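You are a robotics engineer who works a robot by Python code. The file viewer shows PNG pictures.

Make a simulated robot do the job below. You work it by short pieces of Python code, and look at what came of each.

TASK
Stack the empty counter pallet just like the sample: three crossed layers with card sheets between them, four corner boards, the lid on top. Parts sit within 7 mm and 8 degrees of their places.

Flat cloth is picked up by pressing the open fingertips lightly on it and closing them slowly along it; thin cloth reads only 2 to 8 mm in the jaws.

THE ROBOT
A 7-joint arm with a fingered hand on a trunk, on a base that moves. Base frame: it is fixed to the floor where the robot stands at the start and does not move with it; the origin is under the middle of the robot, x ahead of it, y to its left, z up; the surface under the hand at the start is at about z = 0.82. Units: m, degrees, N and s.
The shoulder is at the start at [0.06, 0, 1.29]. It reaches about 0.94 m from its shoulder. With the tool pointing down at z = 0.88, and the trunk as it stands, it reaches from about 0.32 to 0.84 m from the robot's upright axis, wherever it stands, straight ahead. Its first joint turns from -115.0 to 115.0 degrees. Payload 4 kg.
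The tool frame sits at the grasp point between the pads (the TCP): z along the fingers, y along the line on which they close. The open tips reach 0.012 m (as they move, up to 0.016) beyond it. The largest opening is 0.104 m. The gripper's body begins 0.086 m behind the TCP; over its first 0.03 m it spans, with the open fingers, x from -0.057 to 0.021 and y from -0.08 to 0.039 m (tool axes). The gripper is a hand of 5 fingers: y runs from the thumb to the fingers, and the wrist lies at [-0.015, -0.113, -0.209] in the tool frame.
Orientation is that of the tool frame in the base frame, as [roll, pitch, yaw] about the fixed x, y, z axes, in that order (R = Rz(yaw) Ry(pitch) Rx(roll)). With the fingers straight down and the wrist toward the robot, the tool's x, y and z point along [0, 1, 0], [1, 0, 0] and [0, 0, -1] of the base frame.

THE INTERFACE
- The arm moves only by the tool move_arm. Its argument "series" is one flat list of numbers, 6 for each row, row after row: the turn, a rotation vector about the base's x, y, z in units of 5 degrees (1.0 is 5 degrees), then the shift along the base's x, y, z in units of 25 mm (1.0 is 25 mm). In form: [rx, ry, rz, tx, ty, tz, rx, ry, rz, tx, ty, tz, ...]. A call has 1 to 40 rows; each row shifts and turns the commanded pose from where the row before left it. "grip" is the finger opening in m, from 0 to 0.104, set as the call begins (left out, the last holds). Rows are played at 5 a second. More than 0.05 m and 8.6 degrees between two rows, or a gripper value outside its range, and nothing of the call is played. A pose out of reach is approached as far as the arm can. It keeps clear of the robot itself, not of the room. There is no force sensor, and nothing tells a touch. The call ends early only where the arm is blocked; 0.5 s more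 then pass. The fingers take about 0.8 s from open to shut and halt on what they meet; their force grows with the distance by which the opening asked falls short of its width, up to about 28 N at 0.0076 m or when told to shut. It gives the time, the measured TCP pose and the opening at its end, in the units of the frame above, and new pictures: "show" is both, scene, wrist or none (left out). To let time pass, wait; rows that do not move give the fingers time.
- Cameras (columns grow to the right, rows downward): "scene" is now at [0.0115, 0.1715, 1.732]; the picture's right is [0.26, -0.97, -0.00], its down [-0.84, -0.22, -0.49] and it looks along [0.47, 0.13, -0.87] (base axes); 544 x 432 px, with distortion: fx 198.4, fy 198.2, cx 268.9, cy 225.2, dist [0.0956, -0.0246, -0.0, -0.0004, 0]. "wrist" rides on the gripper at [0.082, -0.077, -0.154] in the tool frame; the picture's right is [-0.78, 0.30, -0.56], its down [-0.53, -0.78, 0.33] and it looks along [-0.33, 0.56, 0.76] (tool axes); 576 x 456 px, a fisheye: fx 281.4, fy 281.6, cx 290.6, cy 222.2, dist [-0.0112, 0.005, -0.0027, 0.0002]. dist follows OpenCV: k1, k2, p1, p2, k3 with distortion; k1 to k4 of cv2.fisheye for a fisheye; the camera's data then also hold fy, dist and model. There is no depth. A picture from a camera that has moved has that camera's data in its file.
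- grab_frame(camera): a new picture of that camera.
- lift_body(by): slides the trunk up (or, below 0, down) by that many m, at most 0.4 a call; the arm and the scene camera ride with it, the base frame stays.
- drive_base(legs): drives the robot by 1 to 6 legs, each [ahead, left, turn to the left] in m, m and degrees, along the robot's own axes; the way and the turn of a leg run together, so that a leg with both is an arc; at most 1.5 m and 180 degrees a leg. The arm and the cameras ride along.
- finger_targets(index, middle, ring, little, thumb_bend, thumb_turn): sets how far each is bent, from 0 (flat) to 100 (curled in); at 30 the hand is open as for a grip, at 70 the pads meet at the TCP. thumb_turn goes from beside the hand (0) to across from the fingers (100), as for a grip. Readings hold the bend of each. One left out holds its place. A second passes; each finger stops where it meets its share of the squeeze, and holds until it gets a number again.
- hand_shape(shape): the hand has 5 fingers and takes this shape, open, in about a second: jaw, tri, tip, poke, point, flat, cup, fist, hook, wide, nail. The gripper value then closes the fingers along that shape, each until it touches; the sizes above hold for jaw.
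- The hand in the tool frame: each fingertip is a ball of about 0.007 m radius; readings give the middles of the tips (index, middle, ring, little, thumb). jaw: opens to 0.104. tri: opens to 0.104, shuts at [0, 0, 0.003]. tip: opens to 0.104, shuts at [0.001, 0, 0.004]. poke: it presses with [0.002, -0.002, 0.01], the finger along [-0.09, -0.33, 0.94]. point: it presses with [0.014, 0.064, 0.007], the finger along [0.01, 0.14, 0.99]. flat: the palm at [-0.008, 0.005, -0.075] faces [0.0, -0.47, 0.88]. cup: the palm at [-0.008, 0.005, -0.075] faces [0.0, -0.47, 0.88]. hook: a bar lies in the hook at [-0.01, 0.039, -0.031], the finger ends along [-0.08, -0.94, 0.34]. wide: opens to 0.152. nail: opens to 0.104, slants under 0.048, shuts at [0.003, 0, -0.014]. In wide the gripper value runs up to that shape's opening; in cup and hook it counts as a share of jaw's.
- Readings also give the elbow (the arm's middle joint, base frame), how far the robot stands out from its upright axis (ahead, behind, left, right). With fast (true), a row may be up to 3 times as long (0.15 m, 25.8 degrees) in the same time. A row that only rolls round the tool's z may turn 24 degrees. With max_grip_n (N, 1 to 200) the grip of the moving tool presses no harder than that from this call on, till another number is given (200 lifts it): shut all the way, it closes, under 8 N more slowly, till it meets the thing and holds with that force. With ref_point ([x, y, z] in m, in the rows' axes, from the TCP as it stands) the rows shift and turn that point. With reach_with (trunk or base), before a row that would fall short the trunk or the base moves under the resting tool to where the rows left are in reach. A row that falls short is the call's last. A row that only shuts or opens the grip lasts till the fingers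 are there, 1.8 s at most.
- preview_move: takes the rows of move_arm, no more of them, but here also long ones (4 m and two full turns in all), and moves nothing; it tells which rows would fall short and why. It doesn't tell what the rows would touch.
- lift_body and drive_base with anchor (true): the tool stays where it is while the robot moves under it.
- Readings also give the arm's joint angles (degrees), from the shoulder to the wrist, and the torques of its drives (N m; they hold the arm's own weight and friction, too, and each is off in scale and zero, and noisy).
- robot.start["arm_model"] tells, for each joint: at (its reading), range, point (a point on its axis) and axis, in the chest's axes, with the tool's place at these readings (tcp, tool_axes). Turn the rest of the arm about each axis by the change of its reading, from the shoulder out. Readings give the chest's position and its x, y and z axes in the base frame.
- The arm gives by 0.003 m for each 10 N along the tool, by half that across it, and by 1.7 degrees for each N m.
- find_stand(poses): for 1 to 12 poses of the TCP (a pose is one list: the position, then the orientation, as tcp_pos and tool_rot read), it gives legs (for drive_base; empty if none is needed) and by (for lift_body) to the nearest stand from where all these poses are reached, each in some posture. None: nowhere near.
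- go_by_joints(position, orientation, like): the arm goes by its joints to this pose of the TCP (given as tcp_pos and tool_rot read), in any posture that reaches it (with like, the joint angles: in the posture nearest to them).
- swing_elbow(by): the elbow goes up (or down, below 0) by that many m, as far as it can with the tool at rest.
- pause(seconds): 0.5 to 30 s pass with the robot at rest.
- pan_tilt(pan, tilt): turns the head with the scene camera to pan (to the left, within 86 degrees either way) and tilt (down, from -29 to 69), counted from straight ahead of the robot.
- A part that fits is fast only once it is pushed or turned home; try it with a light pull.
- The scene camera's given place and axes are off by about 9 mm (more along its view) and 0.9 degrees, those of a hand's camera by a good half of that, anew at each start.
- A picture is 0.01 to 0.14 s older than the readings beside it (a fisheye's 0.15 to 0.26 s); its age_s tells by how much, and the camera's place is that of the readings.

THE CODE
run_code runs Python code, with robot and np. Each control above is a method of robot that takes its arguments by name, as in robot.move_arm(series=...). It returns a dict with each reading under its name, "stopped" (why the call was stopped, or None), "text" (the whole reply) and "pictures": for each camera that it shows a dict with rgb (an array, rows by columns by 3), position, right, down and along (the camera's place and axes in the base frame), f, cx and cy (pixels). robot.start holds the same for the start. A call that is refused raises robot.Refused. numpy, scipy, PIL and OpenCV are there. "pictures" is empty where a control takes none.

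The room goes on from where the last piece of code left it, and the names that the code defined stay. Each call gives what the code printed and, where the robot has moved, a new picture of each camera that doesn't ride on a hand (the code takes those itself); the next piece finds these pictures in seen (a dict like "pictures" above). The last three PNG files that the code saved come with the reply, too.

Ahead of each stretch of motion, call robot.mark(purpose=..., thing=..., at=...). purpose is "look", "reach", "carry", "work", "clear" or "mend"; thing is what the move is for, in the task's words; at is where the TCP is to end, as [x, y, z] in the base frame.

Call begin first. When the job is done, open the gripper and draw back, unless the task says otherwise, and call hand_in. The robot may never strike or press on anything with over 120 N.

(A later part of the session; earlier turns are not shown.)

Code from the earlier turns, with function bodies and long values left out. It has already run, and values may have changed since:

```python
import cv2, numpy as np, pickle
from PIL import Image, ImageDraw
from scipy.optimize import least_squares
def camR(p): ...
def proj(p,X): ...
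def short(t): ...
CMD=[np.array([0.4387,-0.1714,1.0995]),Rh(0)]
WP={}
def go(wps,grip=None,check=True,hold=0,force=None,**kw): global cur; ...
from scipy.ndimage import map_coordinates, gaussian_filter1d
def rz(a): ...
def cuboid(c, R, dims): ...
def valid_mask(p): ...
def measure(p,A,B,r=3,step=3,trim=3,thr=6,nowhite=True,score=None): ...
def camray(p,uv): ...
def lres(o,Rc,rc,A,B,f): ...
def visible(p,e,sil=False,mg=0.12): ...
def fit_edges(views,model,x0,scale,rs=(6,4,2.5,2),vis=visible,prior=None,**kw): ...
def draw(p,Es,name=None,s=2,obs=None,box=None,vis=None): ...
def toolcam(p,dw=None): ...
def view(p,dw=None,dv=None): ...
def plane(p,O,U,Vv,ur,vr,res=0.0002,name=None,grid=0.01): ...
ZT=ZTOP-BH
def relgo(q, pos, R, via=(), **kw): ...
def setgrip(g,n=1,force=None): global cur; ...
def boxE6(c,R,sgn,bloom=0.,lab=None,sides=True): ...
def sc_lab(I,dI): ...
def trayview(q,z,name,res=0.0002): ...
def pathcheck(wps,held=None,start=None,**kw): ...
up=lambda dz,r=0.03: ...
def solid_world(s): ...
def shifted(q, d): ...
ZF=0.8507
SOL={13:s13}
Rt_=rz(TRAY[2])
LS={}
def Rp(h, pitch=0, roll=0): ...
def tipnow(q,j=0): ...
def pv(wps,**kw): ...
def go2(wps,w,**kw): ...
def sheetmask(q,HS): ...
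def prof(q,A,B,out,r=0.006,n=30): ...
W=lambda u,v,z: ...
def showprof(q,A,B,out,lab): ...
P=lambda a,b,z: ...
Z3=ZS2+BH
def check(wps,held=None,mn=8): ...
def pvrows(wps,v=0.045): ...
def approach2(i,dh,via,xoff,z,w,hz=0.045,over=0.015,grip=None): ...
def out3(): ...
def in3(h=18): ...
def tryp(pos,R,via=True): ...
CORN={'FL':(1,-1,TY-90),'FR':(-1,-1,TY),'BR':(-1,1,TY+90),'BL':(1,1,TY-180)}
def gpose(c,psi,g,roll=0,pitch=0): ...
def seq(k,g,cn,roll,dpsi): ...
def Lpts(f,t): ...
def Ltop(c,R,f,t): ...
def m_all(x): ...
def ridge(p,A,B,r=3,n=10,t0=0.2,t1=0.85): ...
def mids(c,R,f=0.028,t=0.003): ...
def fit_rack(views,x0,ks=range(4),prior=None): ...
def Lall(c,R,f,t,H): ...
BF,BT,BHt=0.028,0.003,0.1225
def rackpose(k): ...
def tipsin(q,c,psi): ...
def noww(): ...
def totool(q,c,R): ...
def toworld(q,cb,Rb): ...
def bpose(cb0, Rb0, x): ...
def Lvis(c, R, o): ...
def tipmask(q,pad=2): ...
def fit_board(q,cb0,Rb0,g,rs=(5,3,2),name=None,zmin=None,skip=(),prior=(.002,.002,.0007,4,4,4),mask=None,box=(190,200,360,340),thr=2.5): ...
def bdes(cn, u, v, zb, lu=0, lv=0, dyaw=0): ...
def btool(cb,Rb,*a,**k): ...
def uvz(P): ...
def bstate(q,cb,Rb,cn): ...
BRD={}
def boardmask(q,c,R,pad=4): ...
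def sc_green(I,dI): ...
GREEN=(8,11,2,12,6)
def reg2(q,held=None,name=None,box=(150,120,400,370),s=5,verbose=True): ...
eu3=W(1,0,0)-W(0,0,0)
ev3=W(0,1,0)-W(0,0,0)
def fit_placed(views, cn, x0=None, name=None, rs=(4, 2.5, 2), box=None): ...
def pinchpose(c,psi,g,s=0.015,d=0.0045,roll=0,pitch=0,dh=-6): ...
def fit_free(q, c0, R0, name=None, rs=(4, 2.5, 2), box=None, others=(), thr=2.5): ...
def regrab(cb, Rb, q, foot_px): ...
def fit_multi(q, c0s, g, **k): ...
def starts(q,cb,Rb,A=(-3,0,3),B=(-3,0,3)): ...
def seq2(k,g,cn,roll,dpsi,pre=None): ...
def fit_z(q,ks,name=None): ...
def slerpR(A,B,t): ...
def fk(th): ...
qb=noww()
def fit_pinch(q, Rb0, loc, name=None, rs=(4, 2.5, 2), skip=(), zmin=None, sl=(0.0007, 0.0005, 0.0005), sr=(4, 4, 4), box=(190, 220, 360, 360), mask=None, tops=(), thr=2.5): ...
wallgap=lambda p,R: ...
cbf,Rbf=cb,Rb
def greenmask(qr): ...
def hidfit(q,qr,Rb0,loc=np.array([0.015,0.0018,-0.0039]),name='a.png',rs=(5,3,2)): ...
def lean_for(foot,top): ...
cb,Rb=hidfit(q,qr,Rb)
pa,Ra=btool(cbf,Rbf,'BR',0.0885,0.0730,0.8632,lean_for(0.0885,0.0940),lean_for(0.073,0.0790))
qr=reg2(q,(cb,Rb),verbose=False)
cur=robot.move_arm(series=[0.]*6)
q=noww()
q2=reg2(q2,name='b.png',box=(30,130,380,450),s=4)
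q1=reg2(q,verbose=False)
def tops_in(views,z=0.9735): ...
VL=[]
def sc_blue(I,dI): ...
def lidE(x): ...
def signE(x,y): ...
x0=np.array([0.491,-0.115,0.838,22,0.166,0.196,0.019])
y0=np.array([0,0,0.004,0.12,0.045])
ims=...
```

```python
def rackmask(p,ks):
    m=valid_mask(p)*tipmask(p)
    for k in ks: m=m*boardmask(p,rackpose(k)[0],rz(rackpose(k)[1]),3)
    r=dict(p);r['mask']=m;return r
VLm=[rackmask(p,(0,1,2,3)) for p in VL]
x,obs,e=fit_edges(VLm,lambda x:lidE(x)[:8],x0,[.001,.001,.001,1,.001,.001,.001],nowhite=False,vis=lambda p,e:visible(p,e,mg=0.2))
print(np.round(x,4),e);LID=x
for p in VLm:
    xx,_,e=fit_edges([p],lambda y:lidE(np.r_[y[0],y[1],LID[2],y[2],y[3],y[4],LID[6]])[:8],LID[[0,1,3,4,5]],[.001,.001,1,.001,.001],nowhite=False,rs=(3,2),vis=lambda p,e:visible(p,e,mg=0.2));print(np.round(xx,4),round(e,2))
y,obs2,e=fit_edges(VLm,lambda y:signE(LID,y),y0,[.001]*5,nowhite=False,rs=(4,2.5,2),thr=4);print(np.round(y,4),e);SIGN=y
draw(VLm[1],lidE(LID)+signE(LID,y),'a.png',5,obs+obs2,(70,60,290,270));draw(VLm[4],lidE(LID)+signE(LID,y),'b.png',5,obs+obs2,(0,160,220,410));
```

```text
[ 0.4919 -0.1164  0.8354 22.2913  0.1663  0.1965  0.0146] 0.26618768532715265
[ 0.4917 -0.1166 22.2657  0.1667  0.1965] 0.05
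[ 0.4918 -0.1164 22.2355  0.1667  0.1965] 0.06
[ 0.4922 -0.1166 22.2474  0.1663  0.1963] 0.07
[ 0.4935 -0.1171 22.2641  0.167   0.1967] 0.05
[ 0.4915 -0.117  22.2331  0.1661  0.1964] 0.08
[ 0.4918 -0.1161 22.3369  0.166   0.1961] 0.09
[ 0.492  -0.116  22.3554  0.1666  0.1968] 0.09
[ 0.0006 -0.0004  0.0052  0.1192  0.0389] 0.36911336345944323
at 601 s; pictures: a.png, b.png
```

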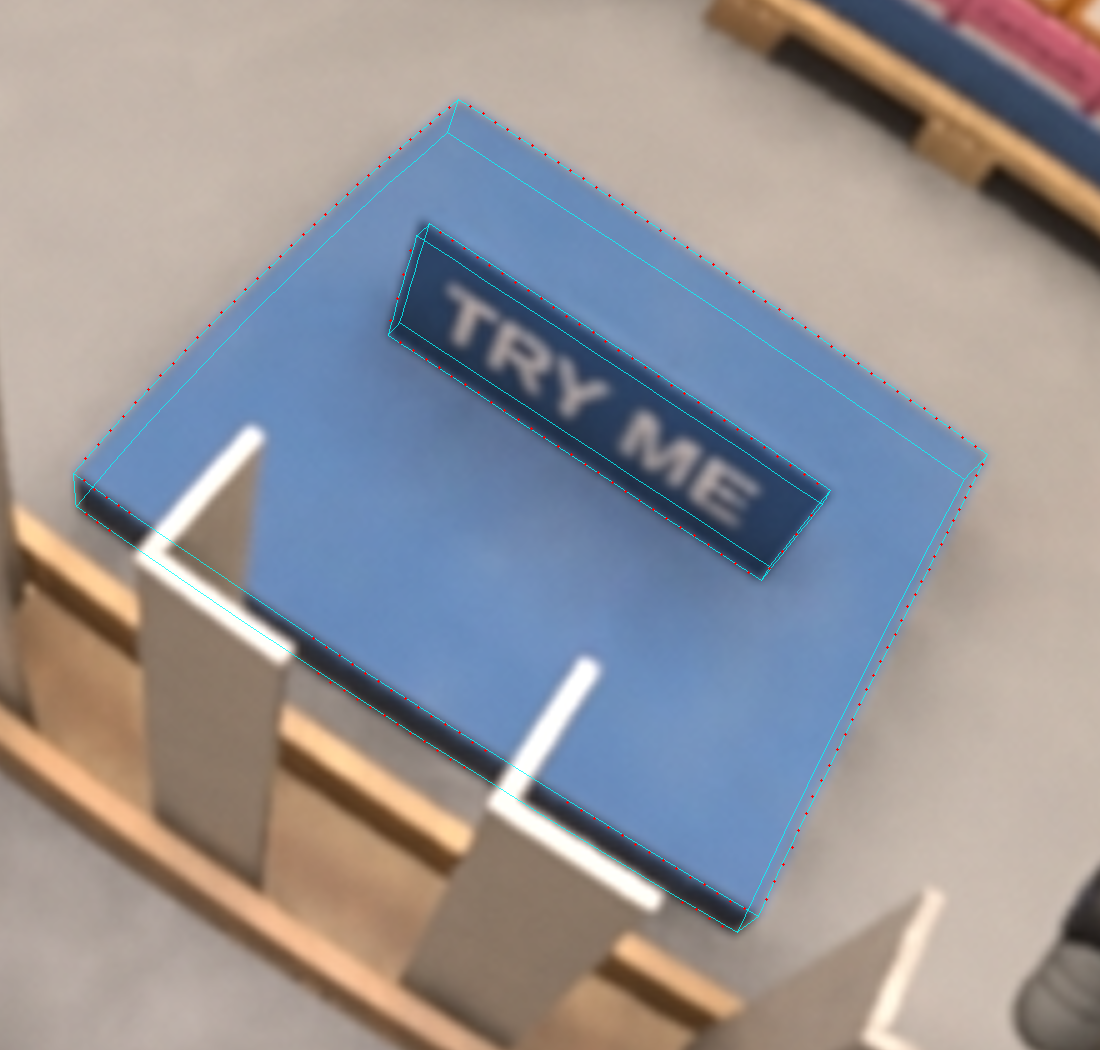

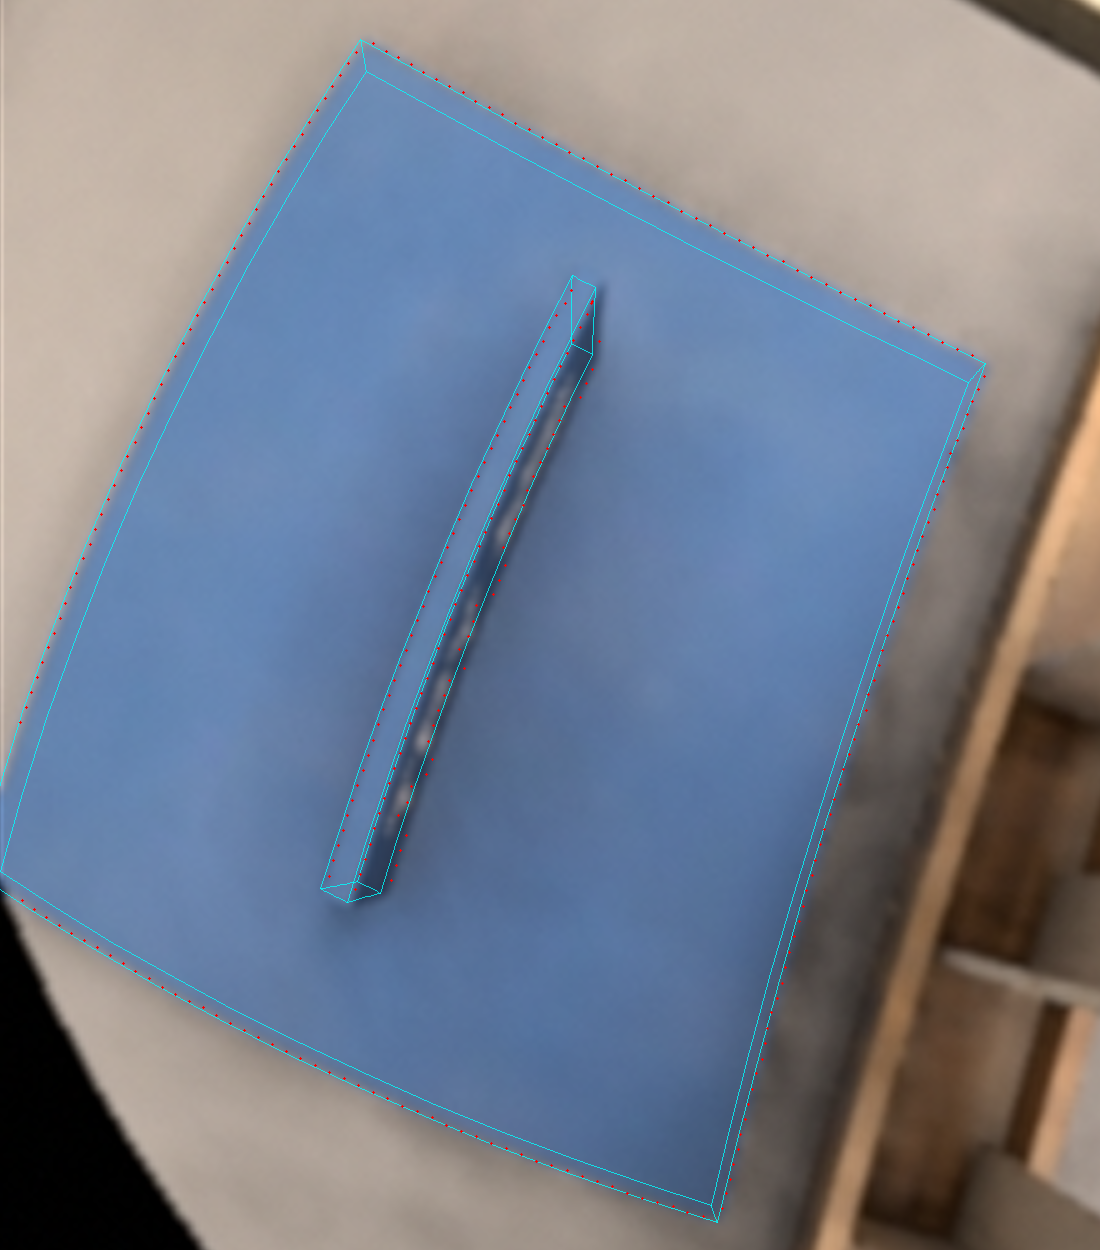

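```python
for i,dv in ((11,-0.00045),(2,-0.00195),(6,-0.00195)): s_=SOL[i];SOL[i]=(s_[0],s_[1]+dv)+tuple(s_[2:])
q2=reg2(q2|{'tt':q2['tt']},verbose=True) ; TP=tops_in([q2])
for cn in BRD: BRD[cn]=(TP[cn][0],TP[cn][1])
TIPO={0:np.array([0.0008,0.0435,0.0030]),4:np.array([0,-0.0445,0.0020])}
NUD={'BR':(0,Rp(12,13,0),60),'BL':(0,Rp(30,13,16),60),'FL':(4,Rp(30,-13,5),35),'FR':(4,Rp(26,-13,0),50)}
def ballpose(cn,cu,cv,gap=0,z=0.9680,tip=None):
    j,R,a=NUD[cn];su,sv,_=CORN[cn];r=0.0069+gap
    P=W(su*(cu+r*np.cos(np.radians(a))),sv*(cv+r*np.sin(np.radians(a))),z)
    return P-R@(TIPO[j] if tip is None else tip),R
def cuv(cn): return np.abs(uvz(BRD[cn][0])[:2])
for cn in NUD:
    p,R=ballpose(cn,*cuv(cn),0.005);print(cn,np.round(p,3),short(pv([(p+[0,0,0.04],R),(p,R)]))[:60],pathcheck([(p,R)],start=(p+[0,0,0.02],R)),'other tip z',round((p+R@TIPO[4-NUD[cn][0]])[2],4),'wall',wallgap(p,R))
```

```text
reg [-0.12 -0.4  -0.13 -0.12] b8:6/-0.7 b8:28/-0.6 b8:3/0.2 b8:24/0.3 b11:6/-0.0 b11:27/-0.2 b11:6/-0.3 b11:27/0.0 b2:5/0.2 b2:22/0.1 b2:15/0.0 b12:22/-0.1 b12:5/-0.8 b12:15/0.1 b6:5/-1.1 b6:11/-0.3 b6:7/0.2 g8:21/-0.6 g8:9/0.3 g11:21/0.7 g2:5/0.1 g2:17/-0.3 g12:19/-0.4 g12:6/0.7 g6:15/-0.3
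FL [ 95.8 -78.1 973.5] yaw -0.1 [(0, 10), (1, 10)]
FR [-94.1 -81.6 973.5] yaw -0.8 [(0, 10), (1, 10)]
BL [ 93.4  79.1 973.5] yaw 0.1 [(0, 10), (1, 10)]
BR [-93.1  79.  973.5] yaw -0.1 [(0, 3), (1, 6)]
BR [ 0.859 -0.089  0.981] every row is in reach |  {'boards': 377, 'sign': 299, 'sample': 124, 'ssign': 197, 'pedestal': 187, 'wall': 5} other tip z 0.9888 wall 34.9
BL [0.778 0.074 0.98 ] every row is in reach |  {'boards': 366, 'sign': 281, 'sample': 39, 'ssign': 72, 'pedestal': 35, 'wall': 12} other tip z 0.9877 wall 43.2
FL [0.691 0.047 0.98 ] every row is in reach |  {'boards': 235, 'sign': 189, 'sample': 21, 'ssign': 100, 'pedestal': 36, 'wall': 129} other tip z 0.9868 wall 169.7
FR [ 0.778 -0.143  0.98 ] every row is in reach |  {'boards': 243, 'sign': 204, 'sample': 210, 'ssign': 255, 'pedestal': 213, 'wall': 122} other tip z 0.9868 wall 160.0
at 601 s; pictures: scene
```

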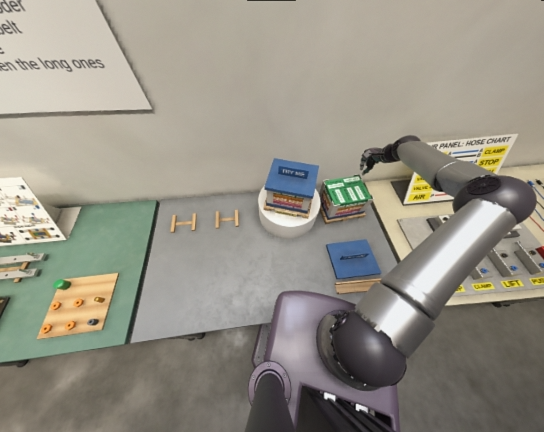

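```python
NUD['FL']=(4,Rp(30,-15,8),35);NUD['FR']=(4,Rp(26,-15,0),50)
cn='BR';p,R=ballpose(cn,*cuv(cn),0.005)
robot.mark(purpose='work',thing='corner board',at=[float(a) for a in p])
relgo(q2,p,R,via=[(p+[0,0,0.03],R,0.015)],grip=0.075,v=0.02,v0=0.01,v1=0.004,acc=0.006,hold=2)
def tipmask(q,pad=2):
    t=toolcam(q);m=valid_mask({'rgb':q['rgb'],'model':q['model'],'open':False}).copy();I=lambda p:tuple(int(a) for a in np.round(proj(t,np.array(p))))
    a=q['tips'][0];th=q['tips'][4];k=min(1,abs(th[1])/0.058)
    cv2.line(m,I(a),I(a+[0,0.015*(1-k),-0.02]),0,20+2*pad);cv2.line(m,I(a+[0,0.015*(1-k),-0.02]),(355,185),0,28+2*pad)
    cv2.line(m,I(th),I(th+[0,-0.012*(1-k),-0.018]),0,23+2*pad);cv2.line(m,I(th+[0,-0.012*(1-k),-0.018]),(330,295),0,30+int(20*k)+2*pad);cv2.circle(m,(335,285),45,0,-1)
    return m
def look_tops(name='a.png'):
    q=noww();qr=reg2(q,verbose=False);T=tops_in([qr]);print('tips',tipnow(qr,0),tipnow(qr,4));return qr,T
qr,T=look_tops();print(qr['tips'][[0,4]]);draw(qr,sum([Ltop(*T[k],BF,BT) for k in T],[]),'a.png',4,None,(60,100,400,400));
```

```text
t 603.4 tcp [ 0.858  -0.087   0.9825] err mm [ 0.6 -1.5  0.3] rot err [-0.21 -0.45 -0.07] w 0.0737 stopped None
FL [ 95.8 -78.1 973.5] yaw 0.0 []
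FR [-94.1 -81.8 973.5] yaw -1.1 [(0, 10), (1, 10)]
BL [ 92.9  79.1 973.5] yaw -0.0 [(0, 10), (1, 10)]
BR [-93.1  79.  973.5] yaw 0.0 []
tips [-100.1   89.   968.2] [-77.8   4.6 989.9]
[[-0.0009  0.0436  0.0048]
 [ 0.     -0.0464  0.0033]]
at 603 s; pictures: scene, a.png
```

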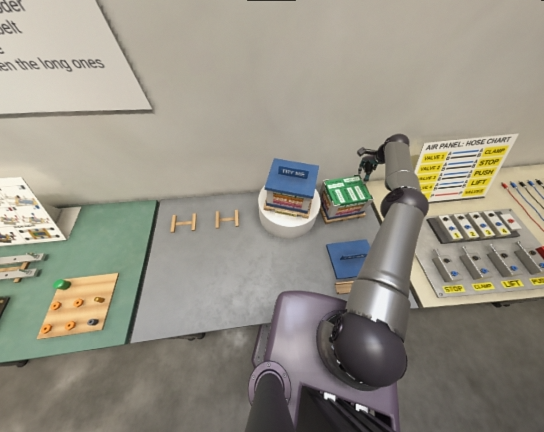

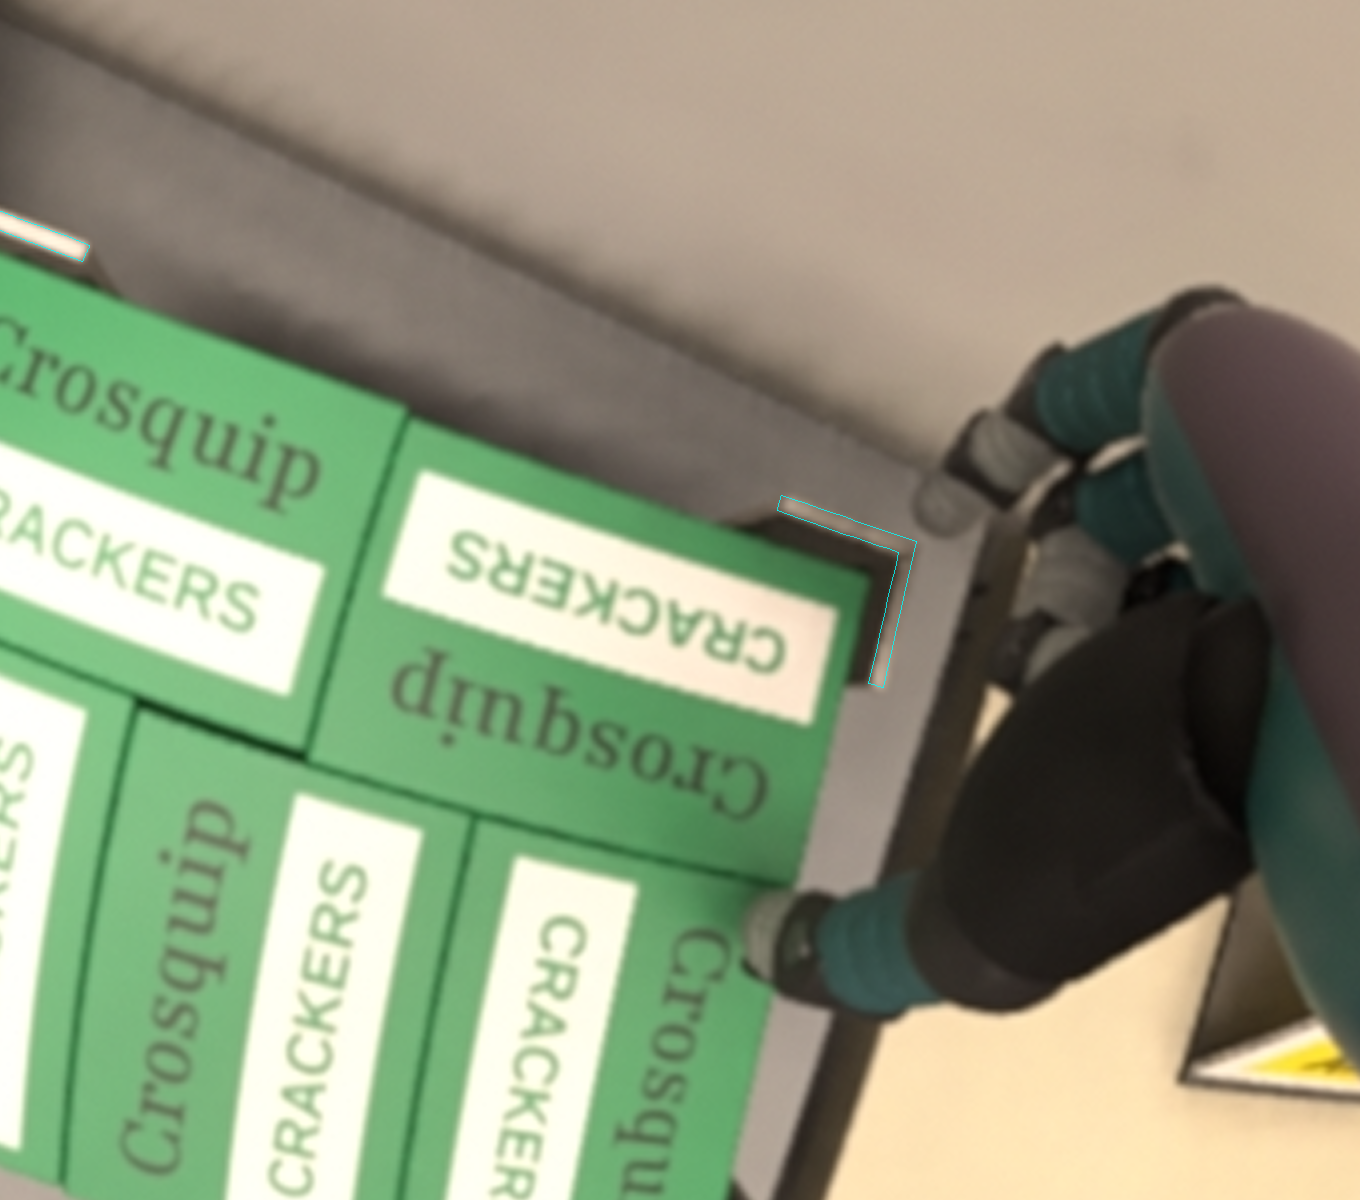

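```python
p,R=ballpose('BR',0.0912,0.0757,0,tip=qr['tips'][0])
relgo(qr,p,R,v=0.004,v0=0.004,v1=0.002,hold=2)
qr,T=look_tops();print(qr['tips'][[0,4]]);draw(qr,sum([Ltop(*BRD[k],BF,BT) for k in T],[])+Ltop(*bdes('BR',0.0912,0.076,0.851),BF,BT),'a.png',9,None,(220,190,340,300));
```

```text
t 604.5 tcp [ 0.847  -0.0861  0.9814] err mm [-1.4 -2.2 -0.6] rot err [ 0.11 -0.26 -0.39] w 0.0741 stopped None
FL [ 99.3 -78.5 973.6] yaw 0.2 [(0, 3), (1, 6)]
FR [-90.2 -81.4 973.4] yaw -1.1 [(0, 10), (1, 10)]
BL [ 96.7  79.1 973.6] yaw -0.1 [(0, 10), (1, 10)]
BR [-92.9  76.  973.5] yaw -0.0 [(0, 5)]
tips [-90.9  81.  967.7] [-68.6  -3.7 988.4]
[[-0.0004  0.0436  0.0036]
 [ 0.     -0.0464  0.0033]]
at 605 s; pictures: scene, a.png
```

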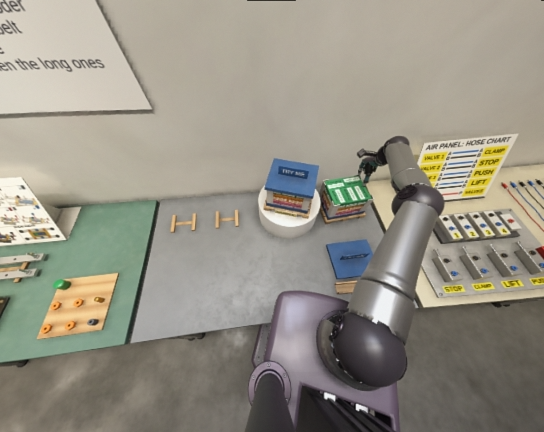

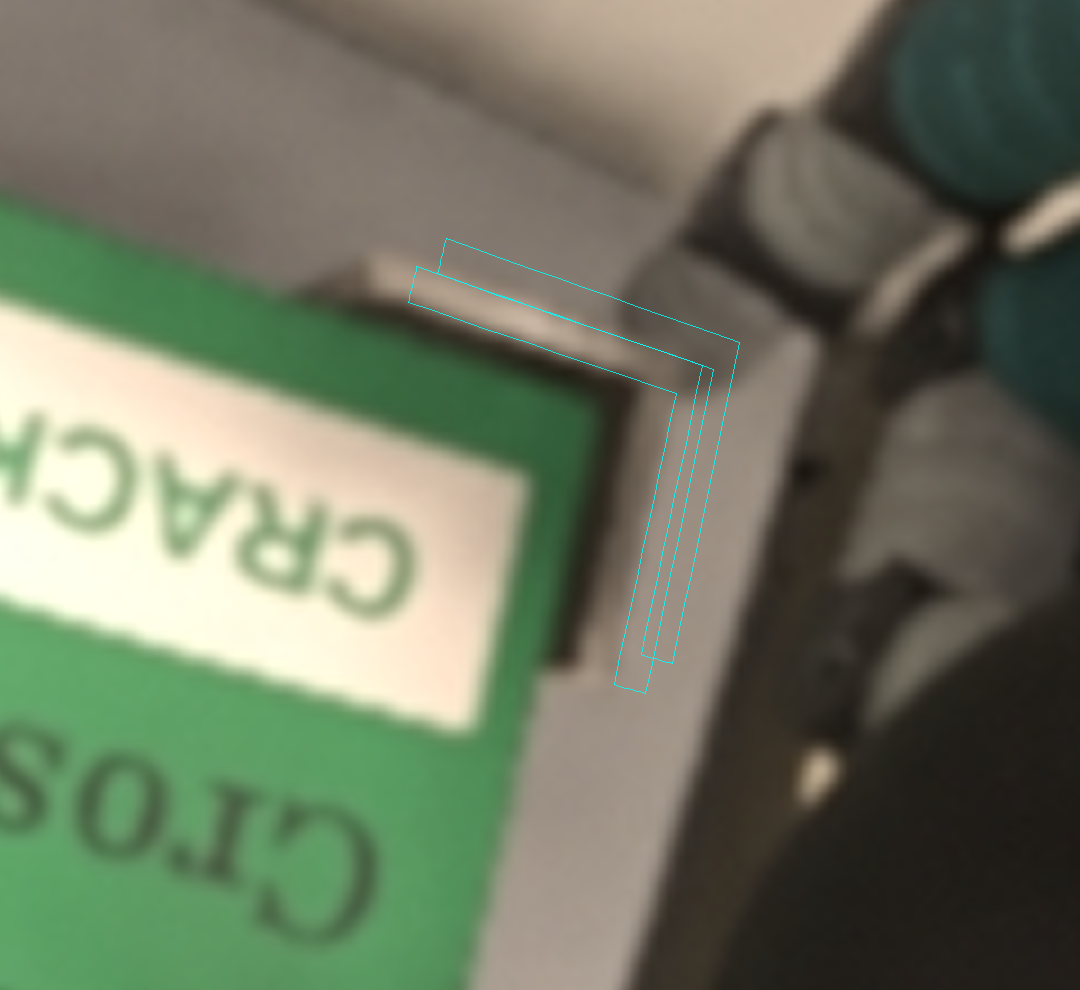

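```python
def reg3(q,held=None,verbose=True,**k):
    # coarse start from several offsets, keep the one with the best label fit
    best=None;m=tipmask(q,4)
    if held is not None and callable(held): m=m*held(q)
    E=[e for i in GREEN for e in boxE6(*solid_world(SOL[i])[:2],LS[i],0.0002,sides=False)[8:]]
    for du in (-0.005,-0.0025,0,0.0025,0.005):
        for dv in (-0.003,0,0.003):
            p=shifted(q,np.array([du,dv,0.001,0]));p['mask']=m;sc=0
            for e in E:
                uv=measure(p,e[0],e[1],r=2,nowhite=False,score=sc_lab,thr=12)
                if len(uv): sc+=np.exp(-lres(p['position'],camR(p),camray(p,uv),e[0],e[1],p['f'])**2/4).sum()
            if best is None or sc>best[0]: best=(sc,du,dv)
    p=reg2(shifted(q,np.array([best[1],best[2],0.0005,0])),verbose=False,**k);p=reg2(p,verbose=False)
    d=(p['tt']-q['tt'])@Rt_
    if verbose: print('reg shift u,v,z',np.round(d[[1,0,2]]*1000,1))
    return p
ks=list(WP)[-3:];VV=[]
for k in ks:
    p=view(WP[k]);p['open']=False;p.pop('mask',None);VV.append(p);pr=reg3(p);tops_in([pr]);print(tipnow(pr,0))
ims=[plane(p,W(0,0,ZT),-eu3,ev3,(0.08,0.26),(0.0,0.2),res=0.0004) for p in VV];Image.fromarray(np.hstack(ims)).save('a.png')
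ims=[plane(p,W(0,0,0.951),-eu3,ev3,(-0.2,-0.06),(-0.05,0.12),res=0.0003) for p in VV];Image.fromarray(np.hstack(ims)).save('b.png')
```

```text
reg shift u,v,z [-2.1  1.7  0.7]
FL [ 95.8 -77.9 973.5] yaw -0.1 [(0, 10), (1, 10)]
FR [-93.9 -81.8 973.5] yaw -0.9 [(0, 10), (1, 10)]
BL [ 93.1  79.3 973.5] yaw 0.0 [(0, 10), (1, 10)]
BR [-93.3  78.8 973.5] yaw -0.1 [(0, 3), (1, 6)]
[ -55.6   44.9 1049.6]
reg shift u,v,z [-2.1  1.5  1.2]
FL [ 95.8 -78.1 973.5] yaw 0.0 []
FR [-94.1 -82.  973.5] yaw -1.2 [(0, 10), (1, 10)]
BL [ 92.8  79.3 973.5] yaw -0.1 [(0, 10), (1, 10)]
BR [-93.1  79.  973.5] yaw 0.0 []
[-100.3   88.9  968.3]
reg shift u,v,z [-3.3  1.5  0. ]
FL [ 95.7 -78.3 973.5] yaw 0.1 [(0, 3), (1, 6)]
FR [-93.8 -81.7 973.5] yaw -1.3 [(0, 10), (1, 10)]
BL [ 92.6  79.4 973.5] yaw -0.2 [(0, 10), (1, 10)]
BR [-92.9  75.8 973.5] yaw -0.1 [(0, 7)]
[-95.1  80.8 967.7]
at 605 s; pictures: a.png, b.png
```

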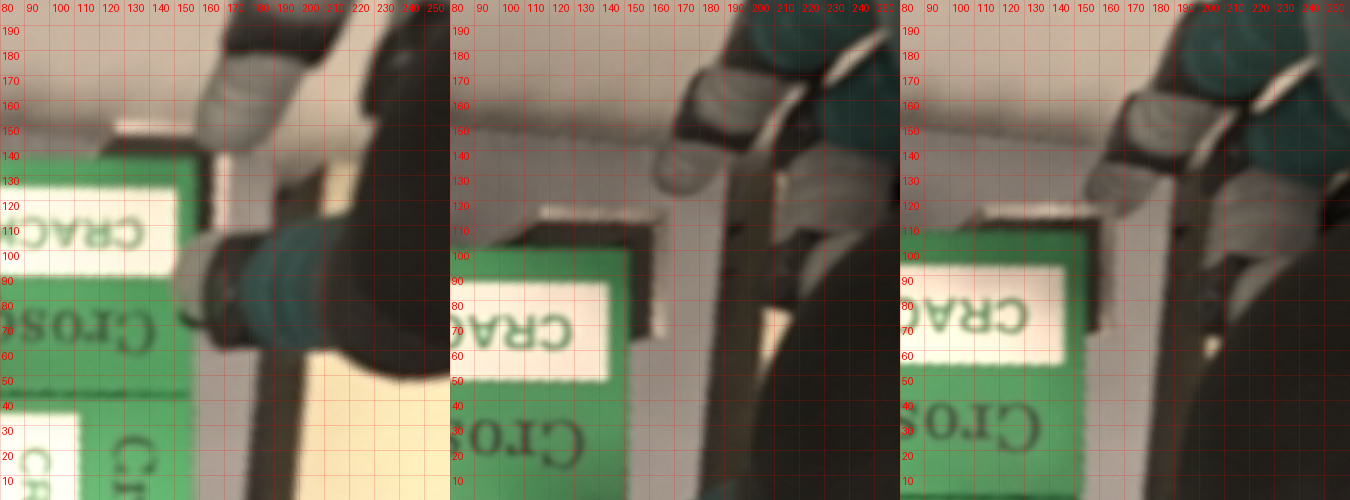

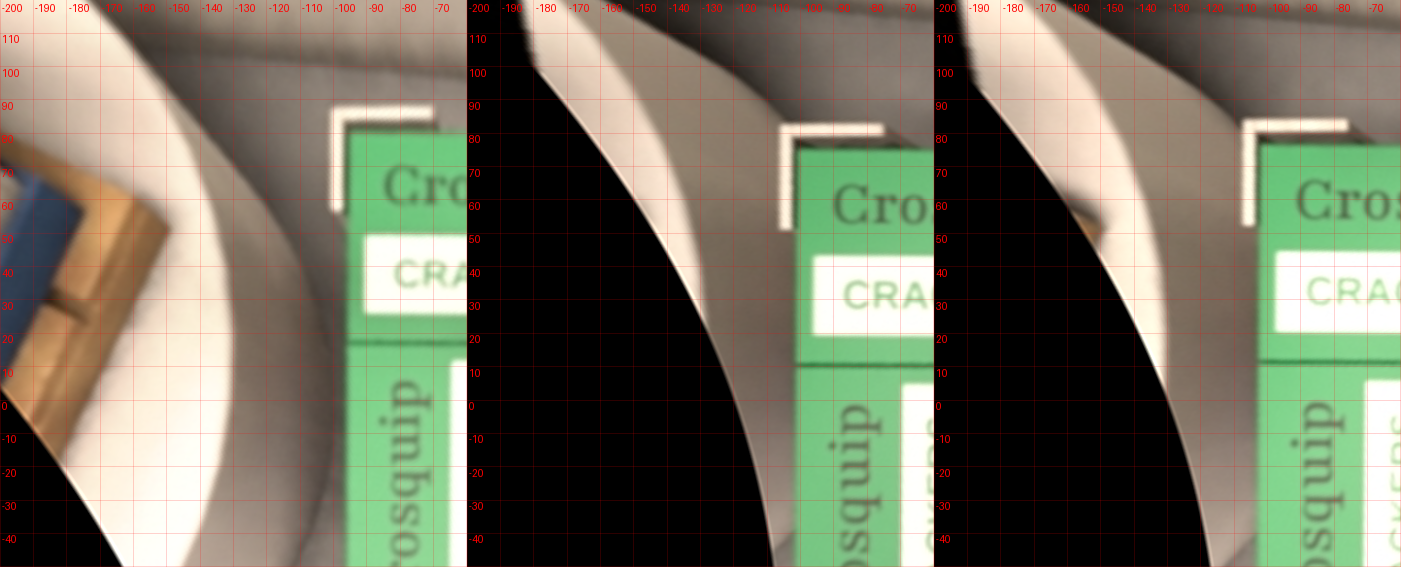

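```python
qr=reg3(noww(),verbose=False)
def tops_in(views,z=0.9735,which=None):
    # ridge of the bright top, or its inner edge against the dark gap where it lies in shade
    out={}
    for cn,(c0,R0) in BRD.items():
        if which and cn not in which: continue
        x=np.zeros(3);c0=np.r_[c0[:2],z];psi=CORN[cn][2]
        mod=lambda x:mids(c0+np.r_[x[:2],0],rz(psi+x[2]))
        for r in (5,2):
            obs=[]
            for p in views:
                p=dict(p);p['mask']=tipmask(p)
                for k,e in enumerate(mod(x)):
                    o=ridge(p,*e,r=r,t0=0.15,t1=0.85)
                    if len(o)>2: obs.append((p,k,camray(p,o[:,:2])))
            if not obs: break
            x=least_squares(lambda y:np.concatenate([lres(p['position'],camR(p),rc,*mod(y)[k],p['f']) for p,k,rc in obs]+[y/[.01,.01,2]]),x,x_scale=[.001,.001,1],loss='cauchy',f_scale=0.7).x
        c=c0+np.r_[x[:2],0];R=rz(psi+x[2]);out[cn]=(c,R)
        if obs: print(cn,np.round(uvz(c)[:2]*1000,1),'yaw %.1f'%x[2],[(k,len(rc)) for p,k,rc in obs])
    return out
def look_tops():
    q=noww();qr=reg3(q);T=tops_in([qr]);print('tips',tipnow(qr,0),tipnow(qr,4));return qr,T
BRD['BR']=(W(-0.0915,0.076,0.9735),rz(CORN['BR'][2]))
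pb,Rb_=ballpose('BR',0.0912,0.0757,0.007,z=0.972,tip=qr['tips'][0])
p,R=ballpose('BL',*cuv('BL'),0.005,tip=qr['tips'][0])
via=[(pb,Rb_,0.004),(pb+[0,0,0.026],Rb_,0.015),(p+[0,0,0.03],R,0.015)]
print(pathcheck(via+[(p,R)]))
robot.mark(purpose='work',thing='corner board',at=[float(a) for a in p])
relgo(qr,p,R,via=via,v=0.03,v0=0.006,v1=0.004,acc=0.006,hold=2)
qr,T=look_tops();draw(qr,sum([Ltop(*T[k],BF,BT) for k in T],[]),'a.png',4,None,(100,130,450,450));
```

```text
{'boards': 366, 'sign': 281, 'sample': 39, 'ssign': 71, 'pedestal': 35, 'wall': 7}
t 607.4 tcp [0.7756 0.0772 0.9819] err mm [-0.8 -1.4  0. ] rot err [ 0.08 -0.56 -0.38] w 0.0736 stopped None
reg shift u,v,z [-1.2  2.9  1.8]
FL [ 96.3 -78.4] yaw -0.3 [(0, 10), (1, 10)]
BL [94.  79.1] yaw -0.3 [(0, 8)]
tips [101.4  91.2 971.1] [ 90.2   4.1 990.6]
at 607 s; pictures: scene, a.png
```

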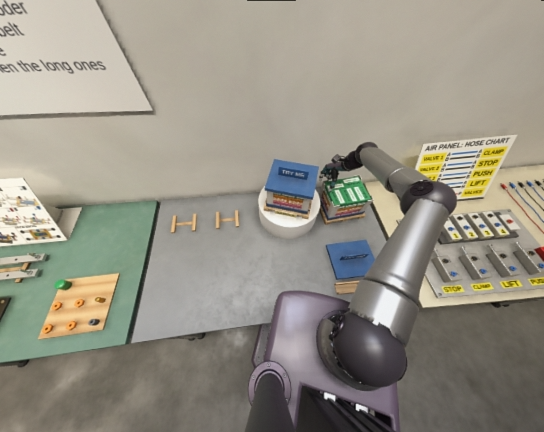

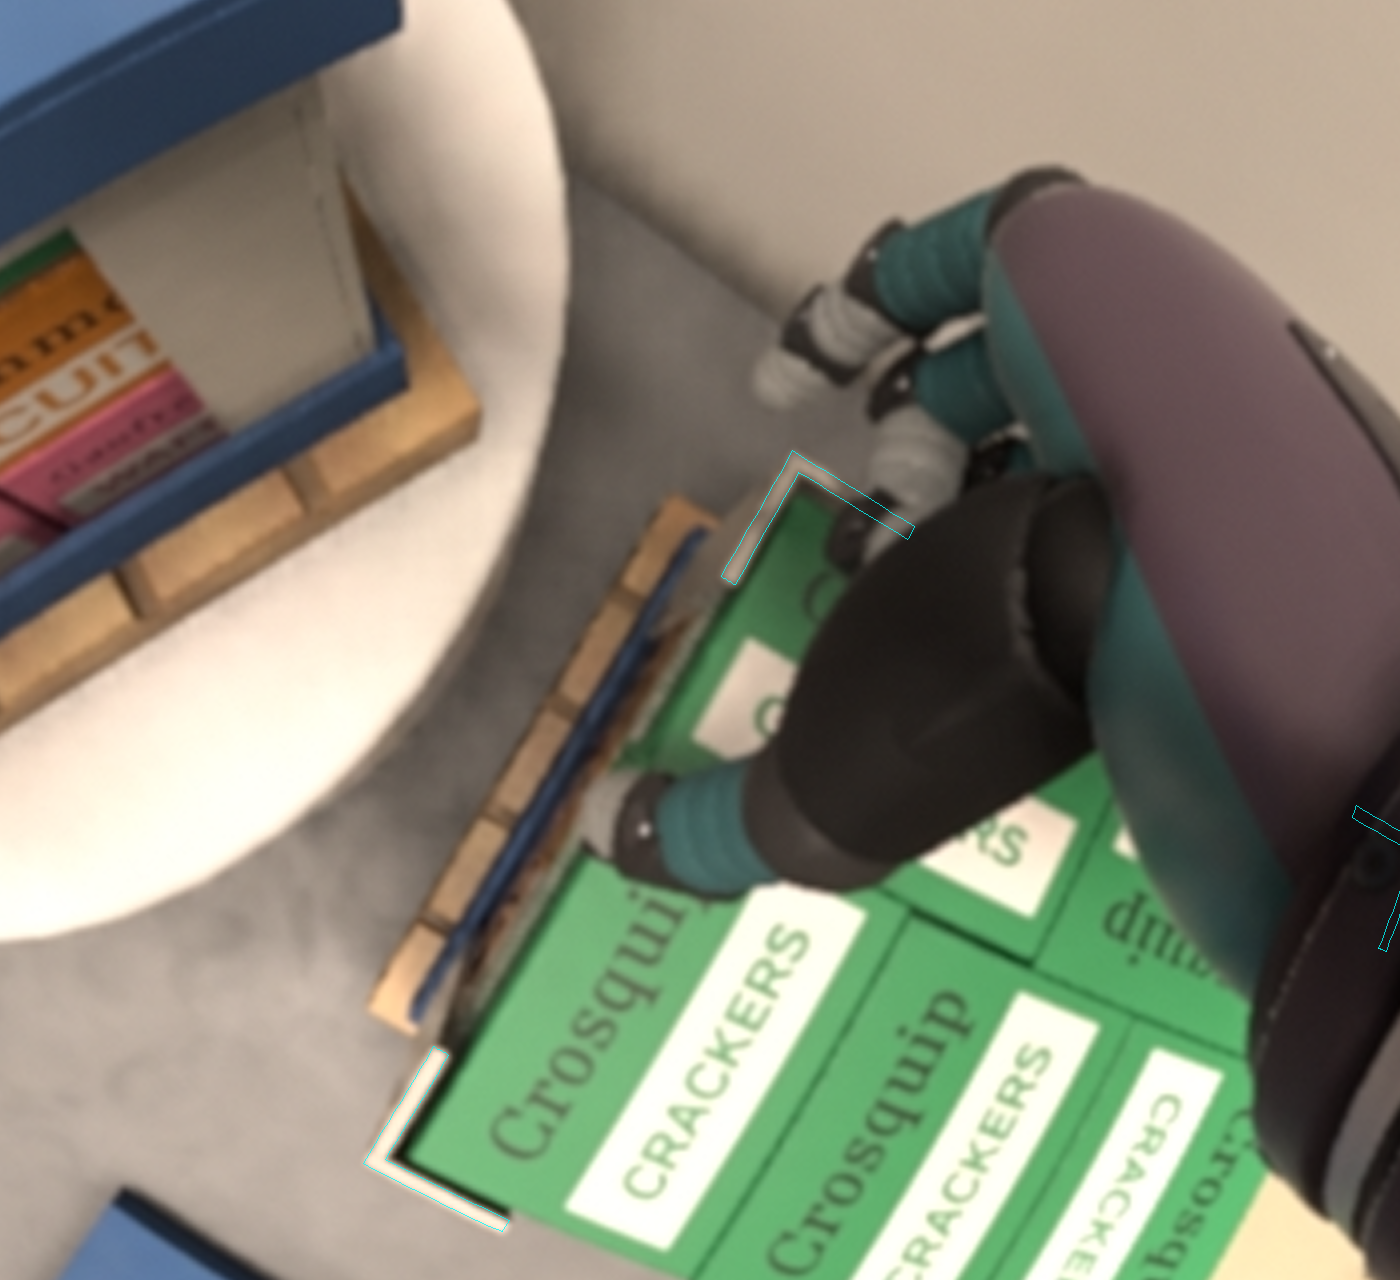

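```python
p,R=ballpose('BL',0.0926,0.0760,0,tip=qr['tips'][0])
relgo(qr,p,R,v=0.004,v0=0.004,v1=0.002,hold=2)
qr,T=look_tops();draw(qr,sum([Ltop(*BRD[k],BF,BT) for k in T],[]),'a.png',9,None,(240,190,360,300));
```

```text
t 608.5 tcp [0.7699 0.0662 0.9776] err mm [-0.6 -3.6 -1.3] rot err [-0.11 -0.15 -0.05] w 0.0736 stopped None
reg shift u,v,z [-1.8  3.9  1.2]
FL [ 96.2 -77.9] yaw -0.4 [(0, 10), (1, 10)]
BL [93.  76.8] yaw -0.3 [(0, 9), (1, 3)]
tips [ 94.1  82.6 965.9] [ 83.3  -4.4 986.3]
at 609 s; pictures: scene, a.png
```

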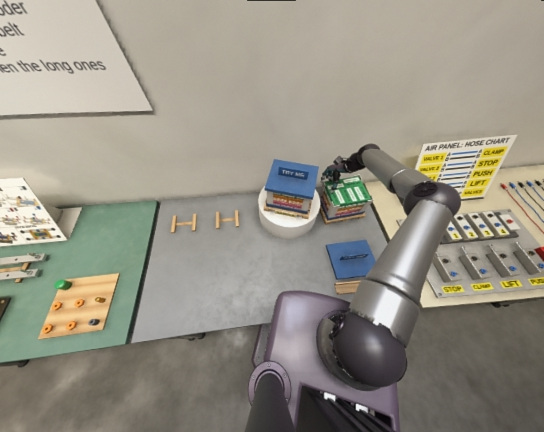

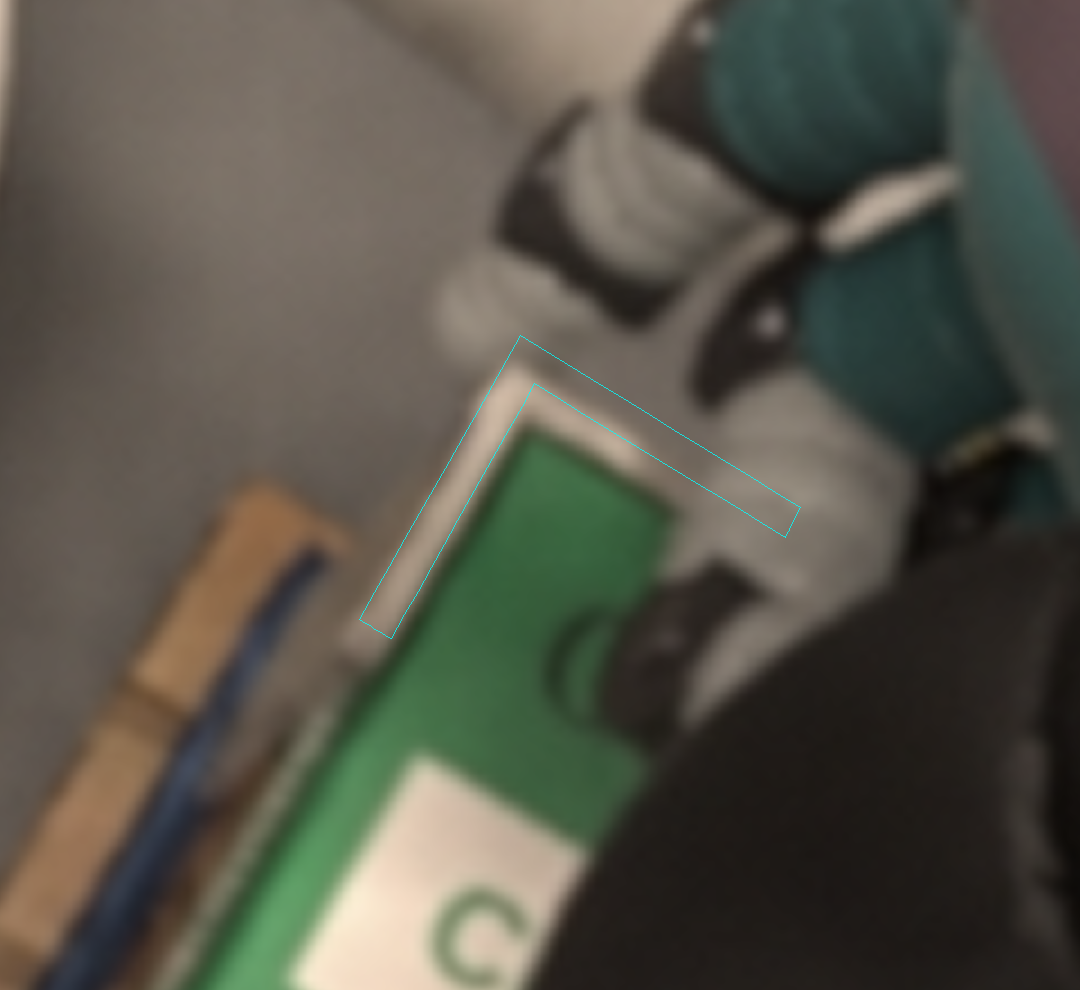

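```python
BRD['BL']=T['BL'];BRD['FL']=T['FL']
pb,Rb_=ballpose('BL',0.0926,0.0760,0.007,z=0.972,tip=qr['tips'][0])
p,R=ballpose('FL',*cuv('FL'),0.006,tip=qr['tips'][4])
via=[(pb,Rb_,0.004),(pb+[0,0,0.028],Rb_,0.015),(p+[0,0,0.03],R,0.015)]
print(pathcheck(via+[(p,R)]))
robot.mark(purpose='work',thing='corner board',at=[float(a) for a in p])
relgo(qr,p,R,via=via,v=0.03,v0=0.006,v1=0.004,acc=0.006,hold=2)
qr,T=look_tops();draw(qr,sum([Ltop(*T[k],BF,BT) for k in T],[]),'a.png',4,None,(100,130,450,450));
```

```text
{'boards': 229, 'sign': 191, 'sample': 15, 'ssign': 72, 'pedestal': 30, 'wall': 14}
t 611.6 tcp [0.6854 0.0475 0.9827] err mm [-2.5 -2.9 -0.2] rot err [ 0.05 -0.21 -0.24] w 0.0736 stopped None
reg shift u,v,z [-0.3  1.3  0.2]
tips [111.1  -2.2 989.8] [109.  -89.2 966.9]
at 612 s; pictures: scene, a.png
```

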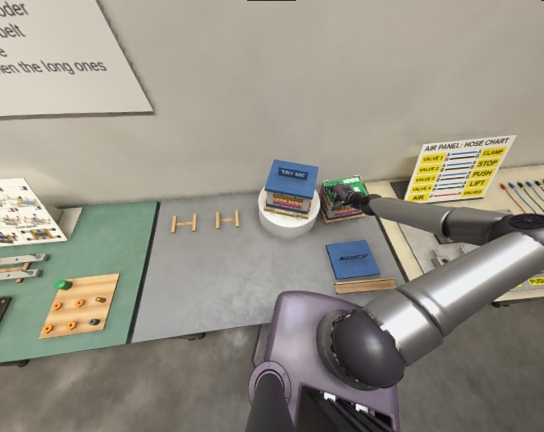

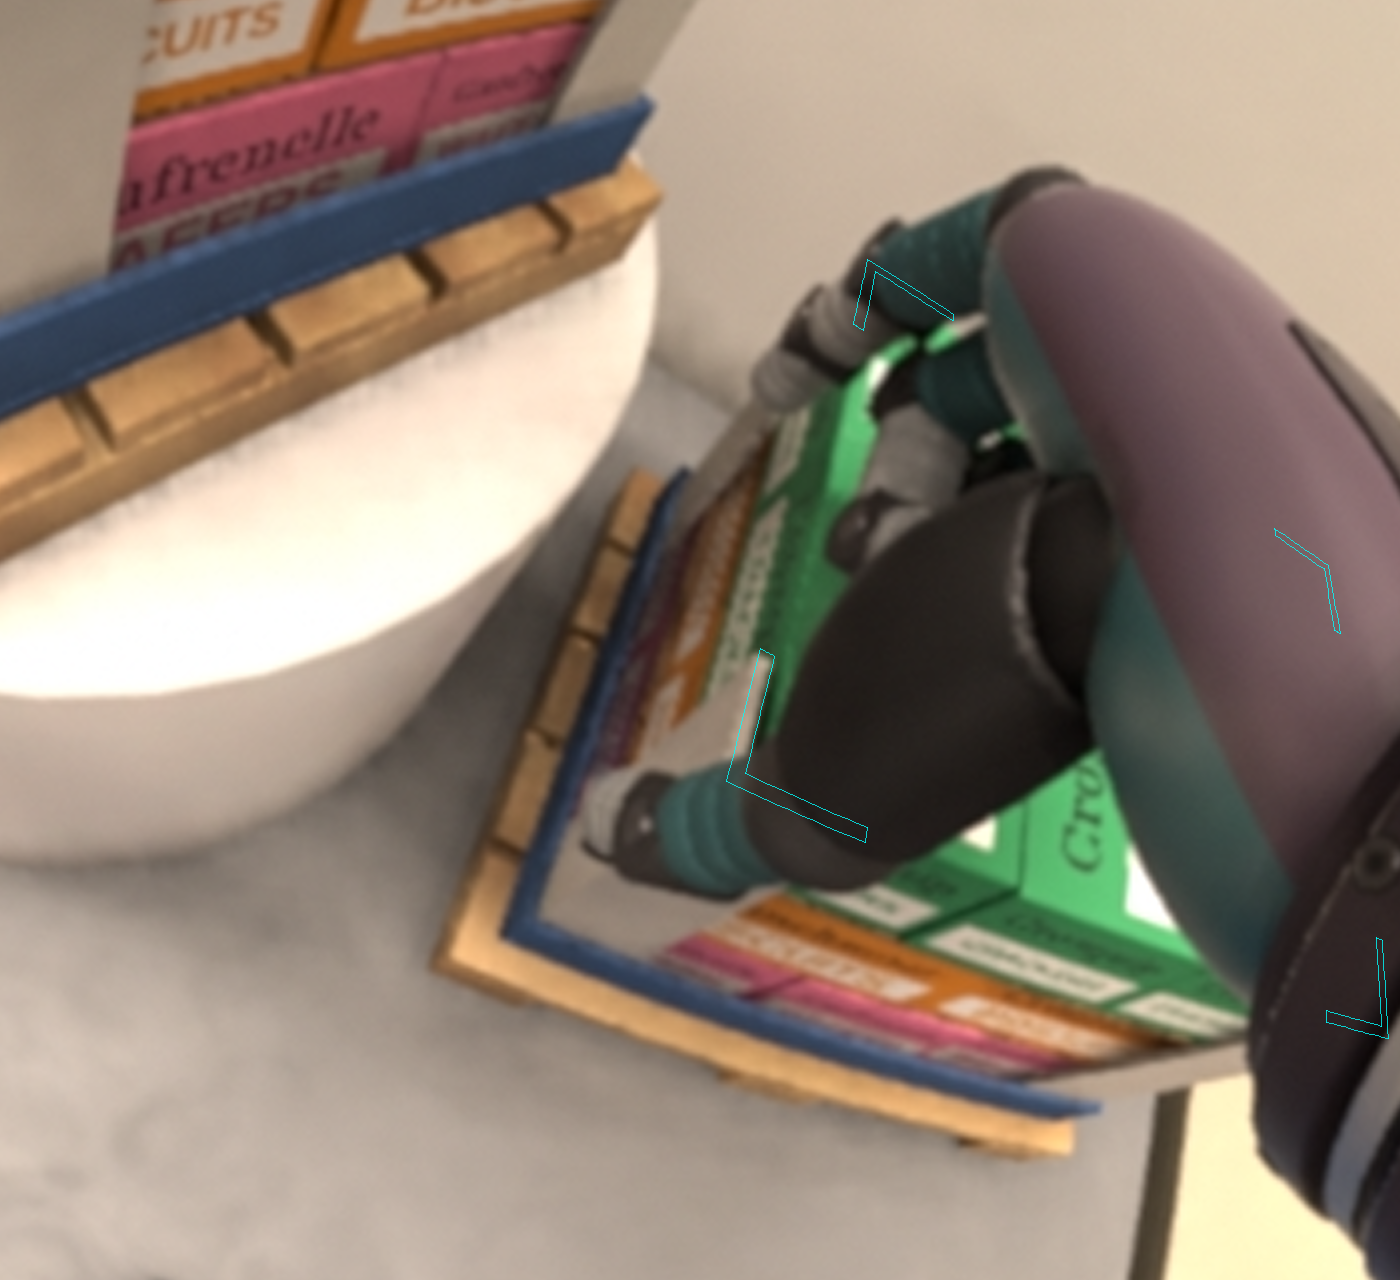

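```python
p,R=ballpose('FL',0.0930,0.0765,0,tip=qr['tips'][4])
relgo(qr,p,R,v=0.005,v0=0.005,v1=0.002,hold=2)
qr,T=look_tops();draw(qr,Ltop(*BRD['FL'],BF,BT)+Ltop(W(0.0928,-0.0765,0.9735),BRD['FL'][1],BF,BT),'a.png',9,None,(210,260,330,380));
```

```text
t 612.9 tcp [0.6981 0.0436 0.9832] err mm [-2.2 -1.4 -0.7] rot err [ 0.19 -0.37 -0.28] w 0.074 stopped None
reg shift u,v,z [-0.2  0.   1.3]
tips [101.5   5.7 992.1] [100.3 -80.3 970.2]
at 613 s; pictures: scene, a.png
```

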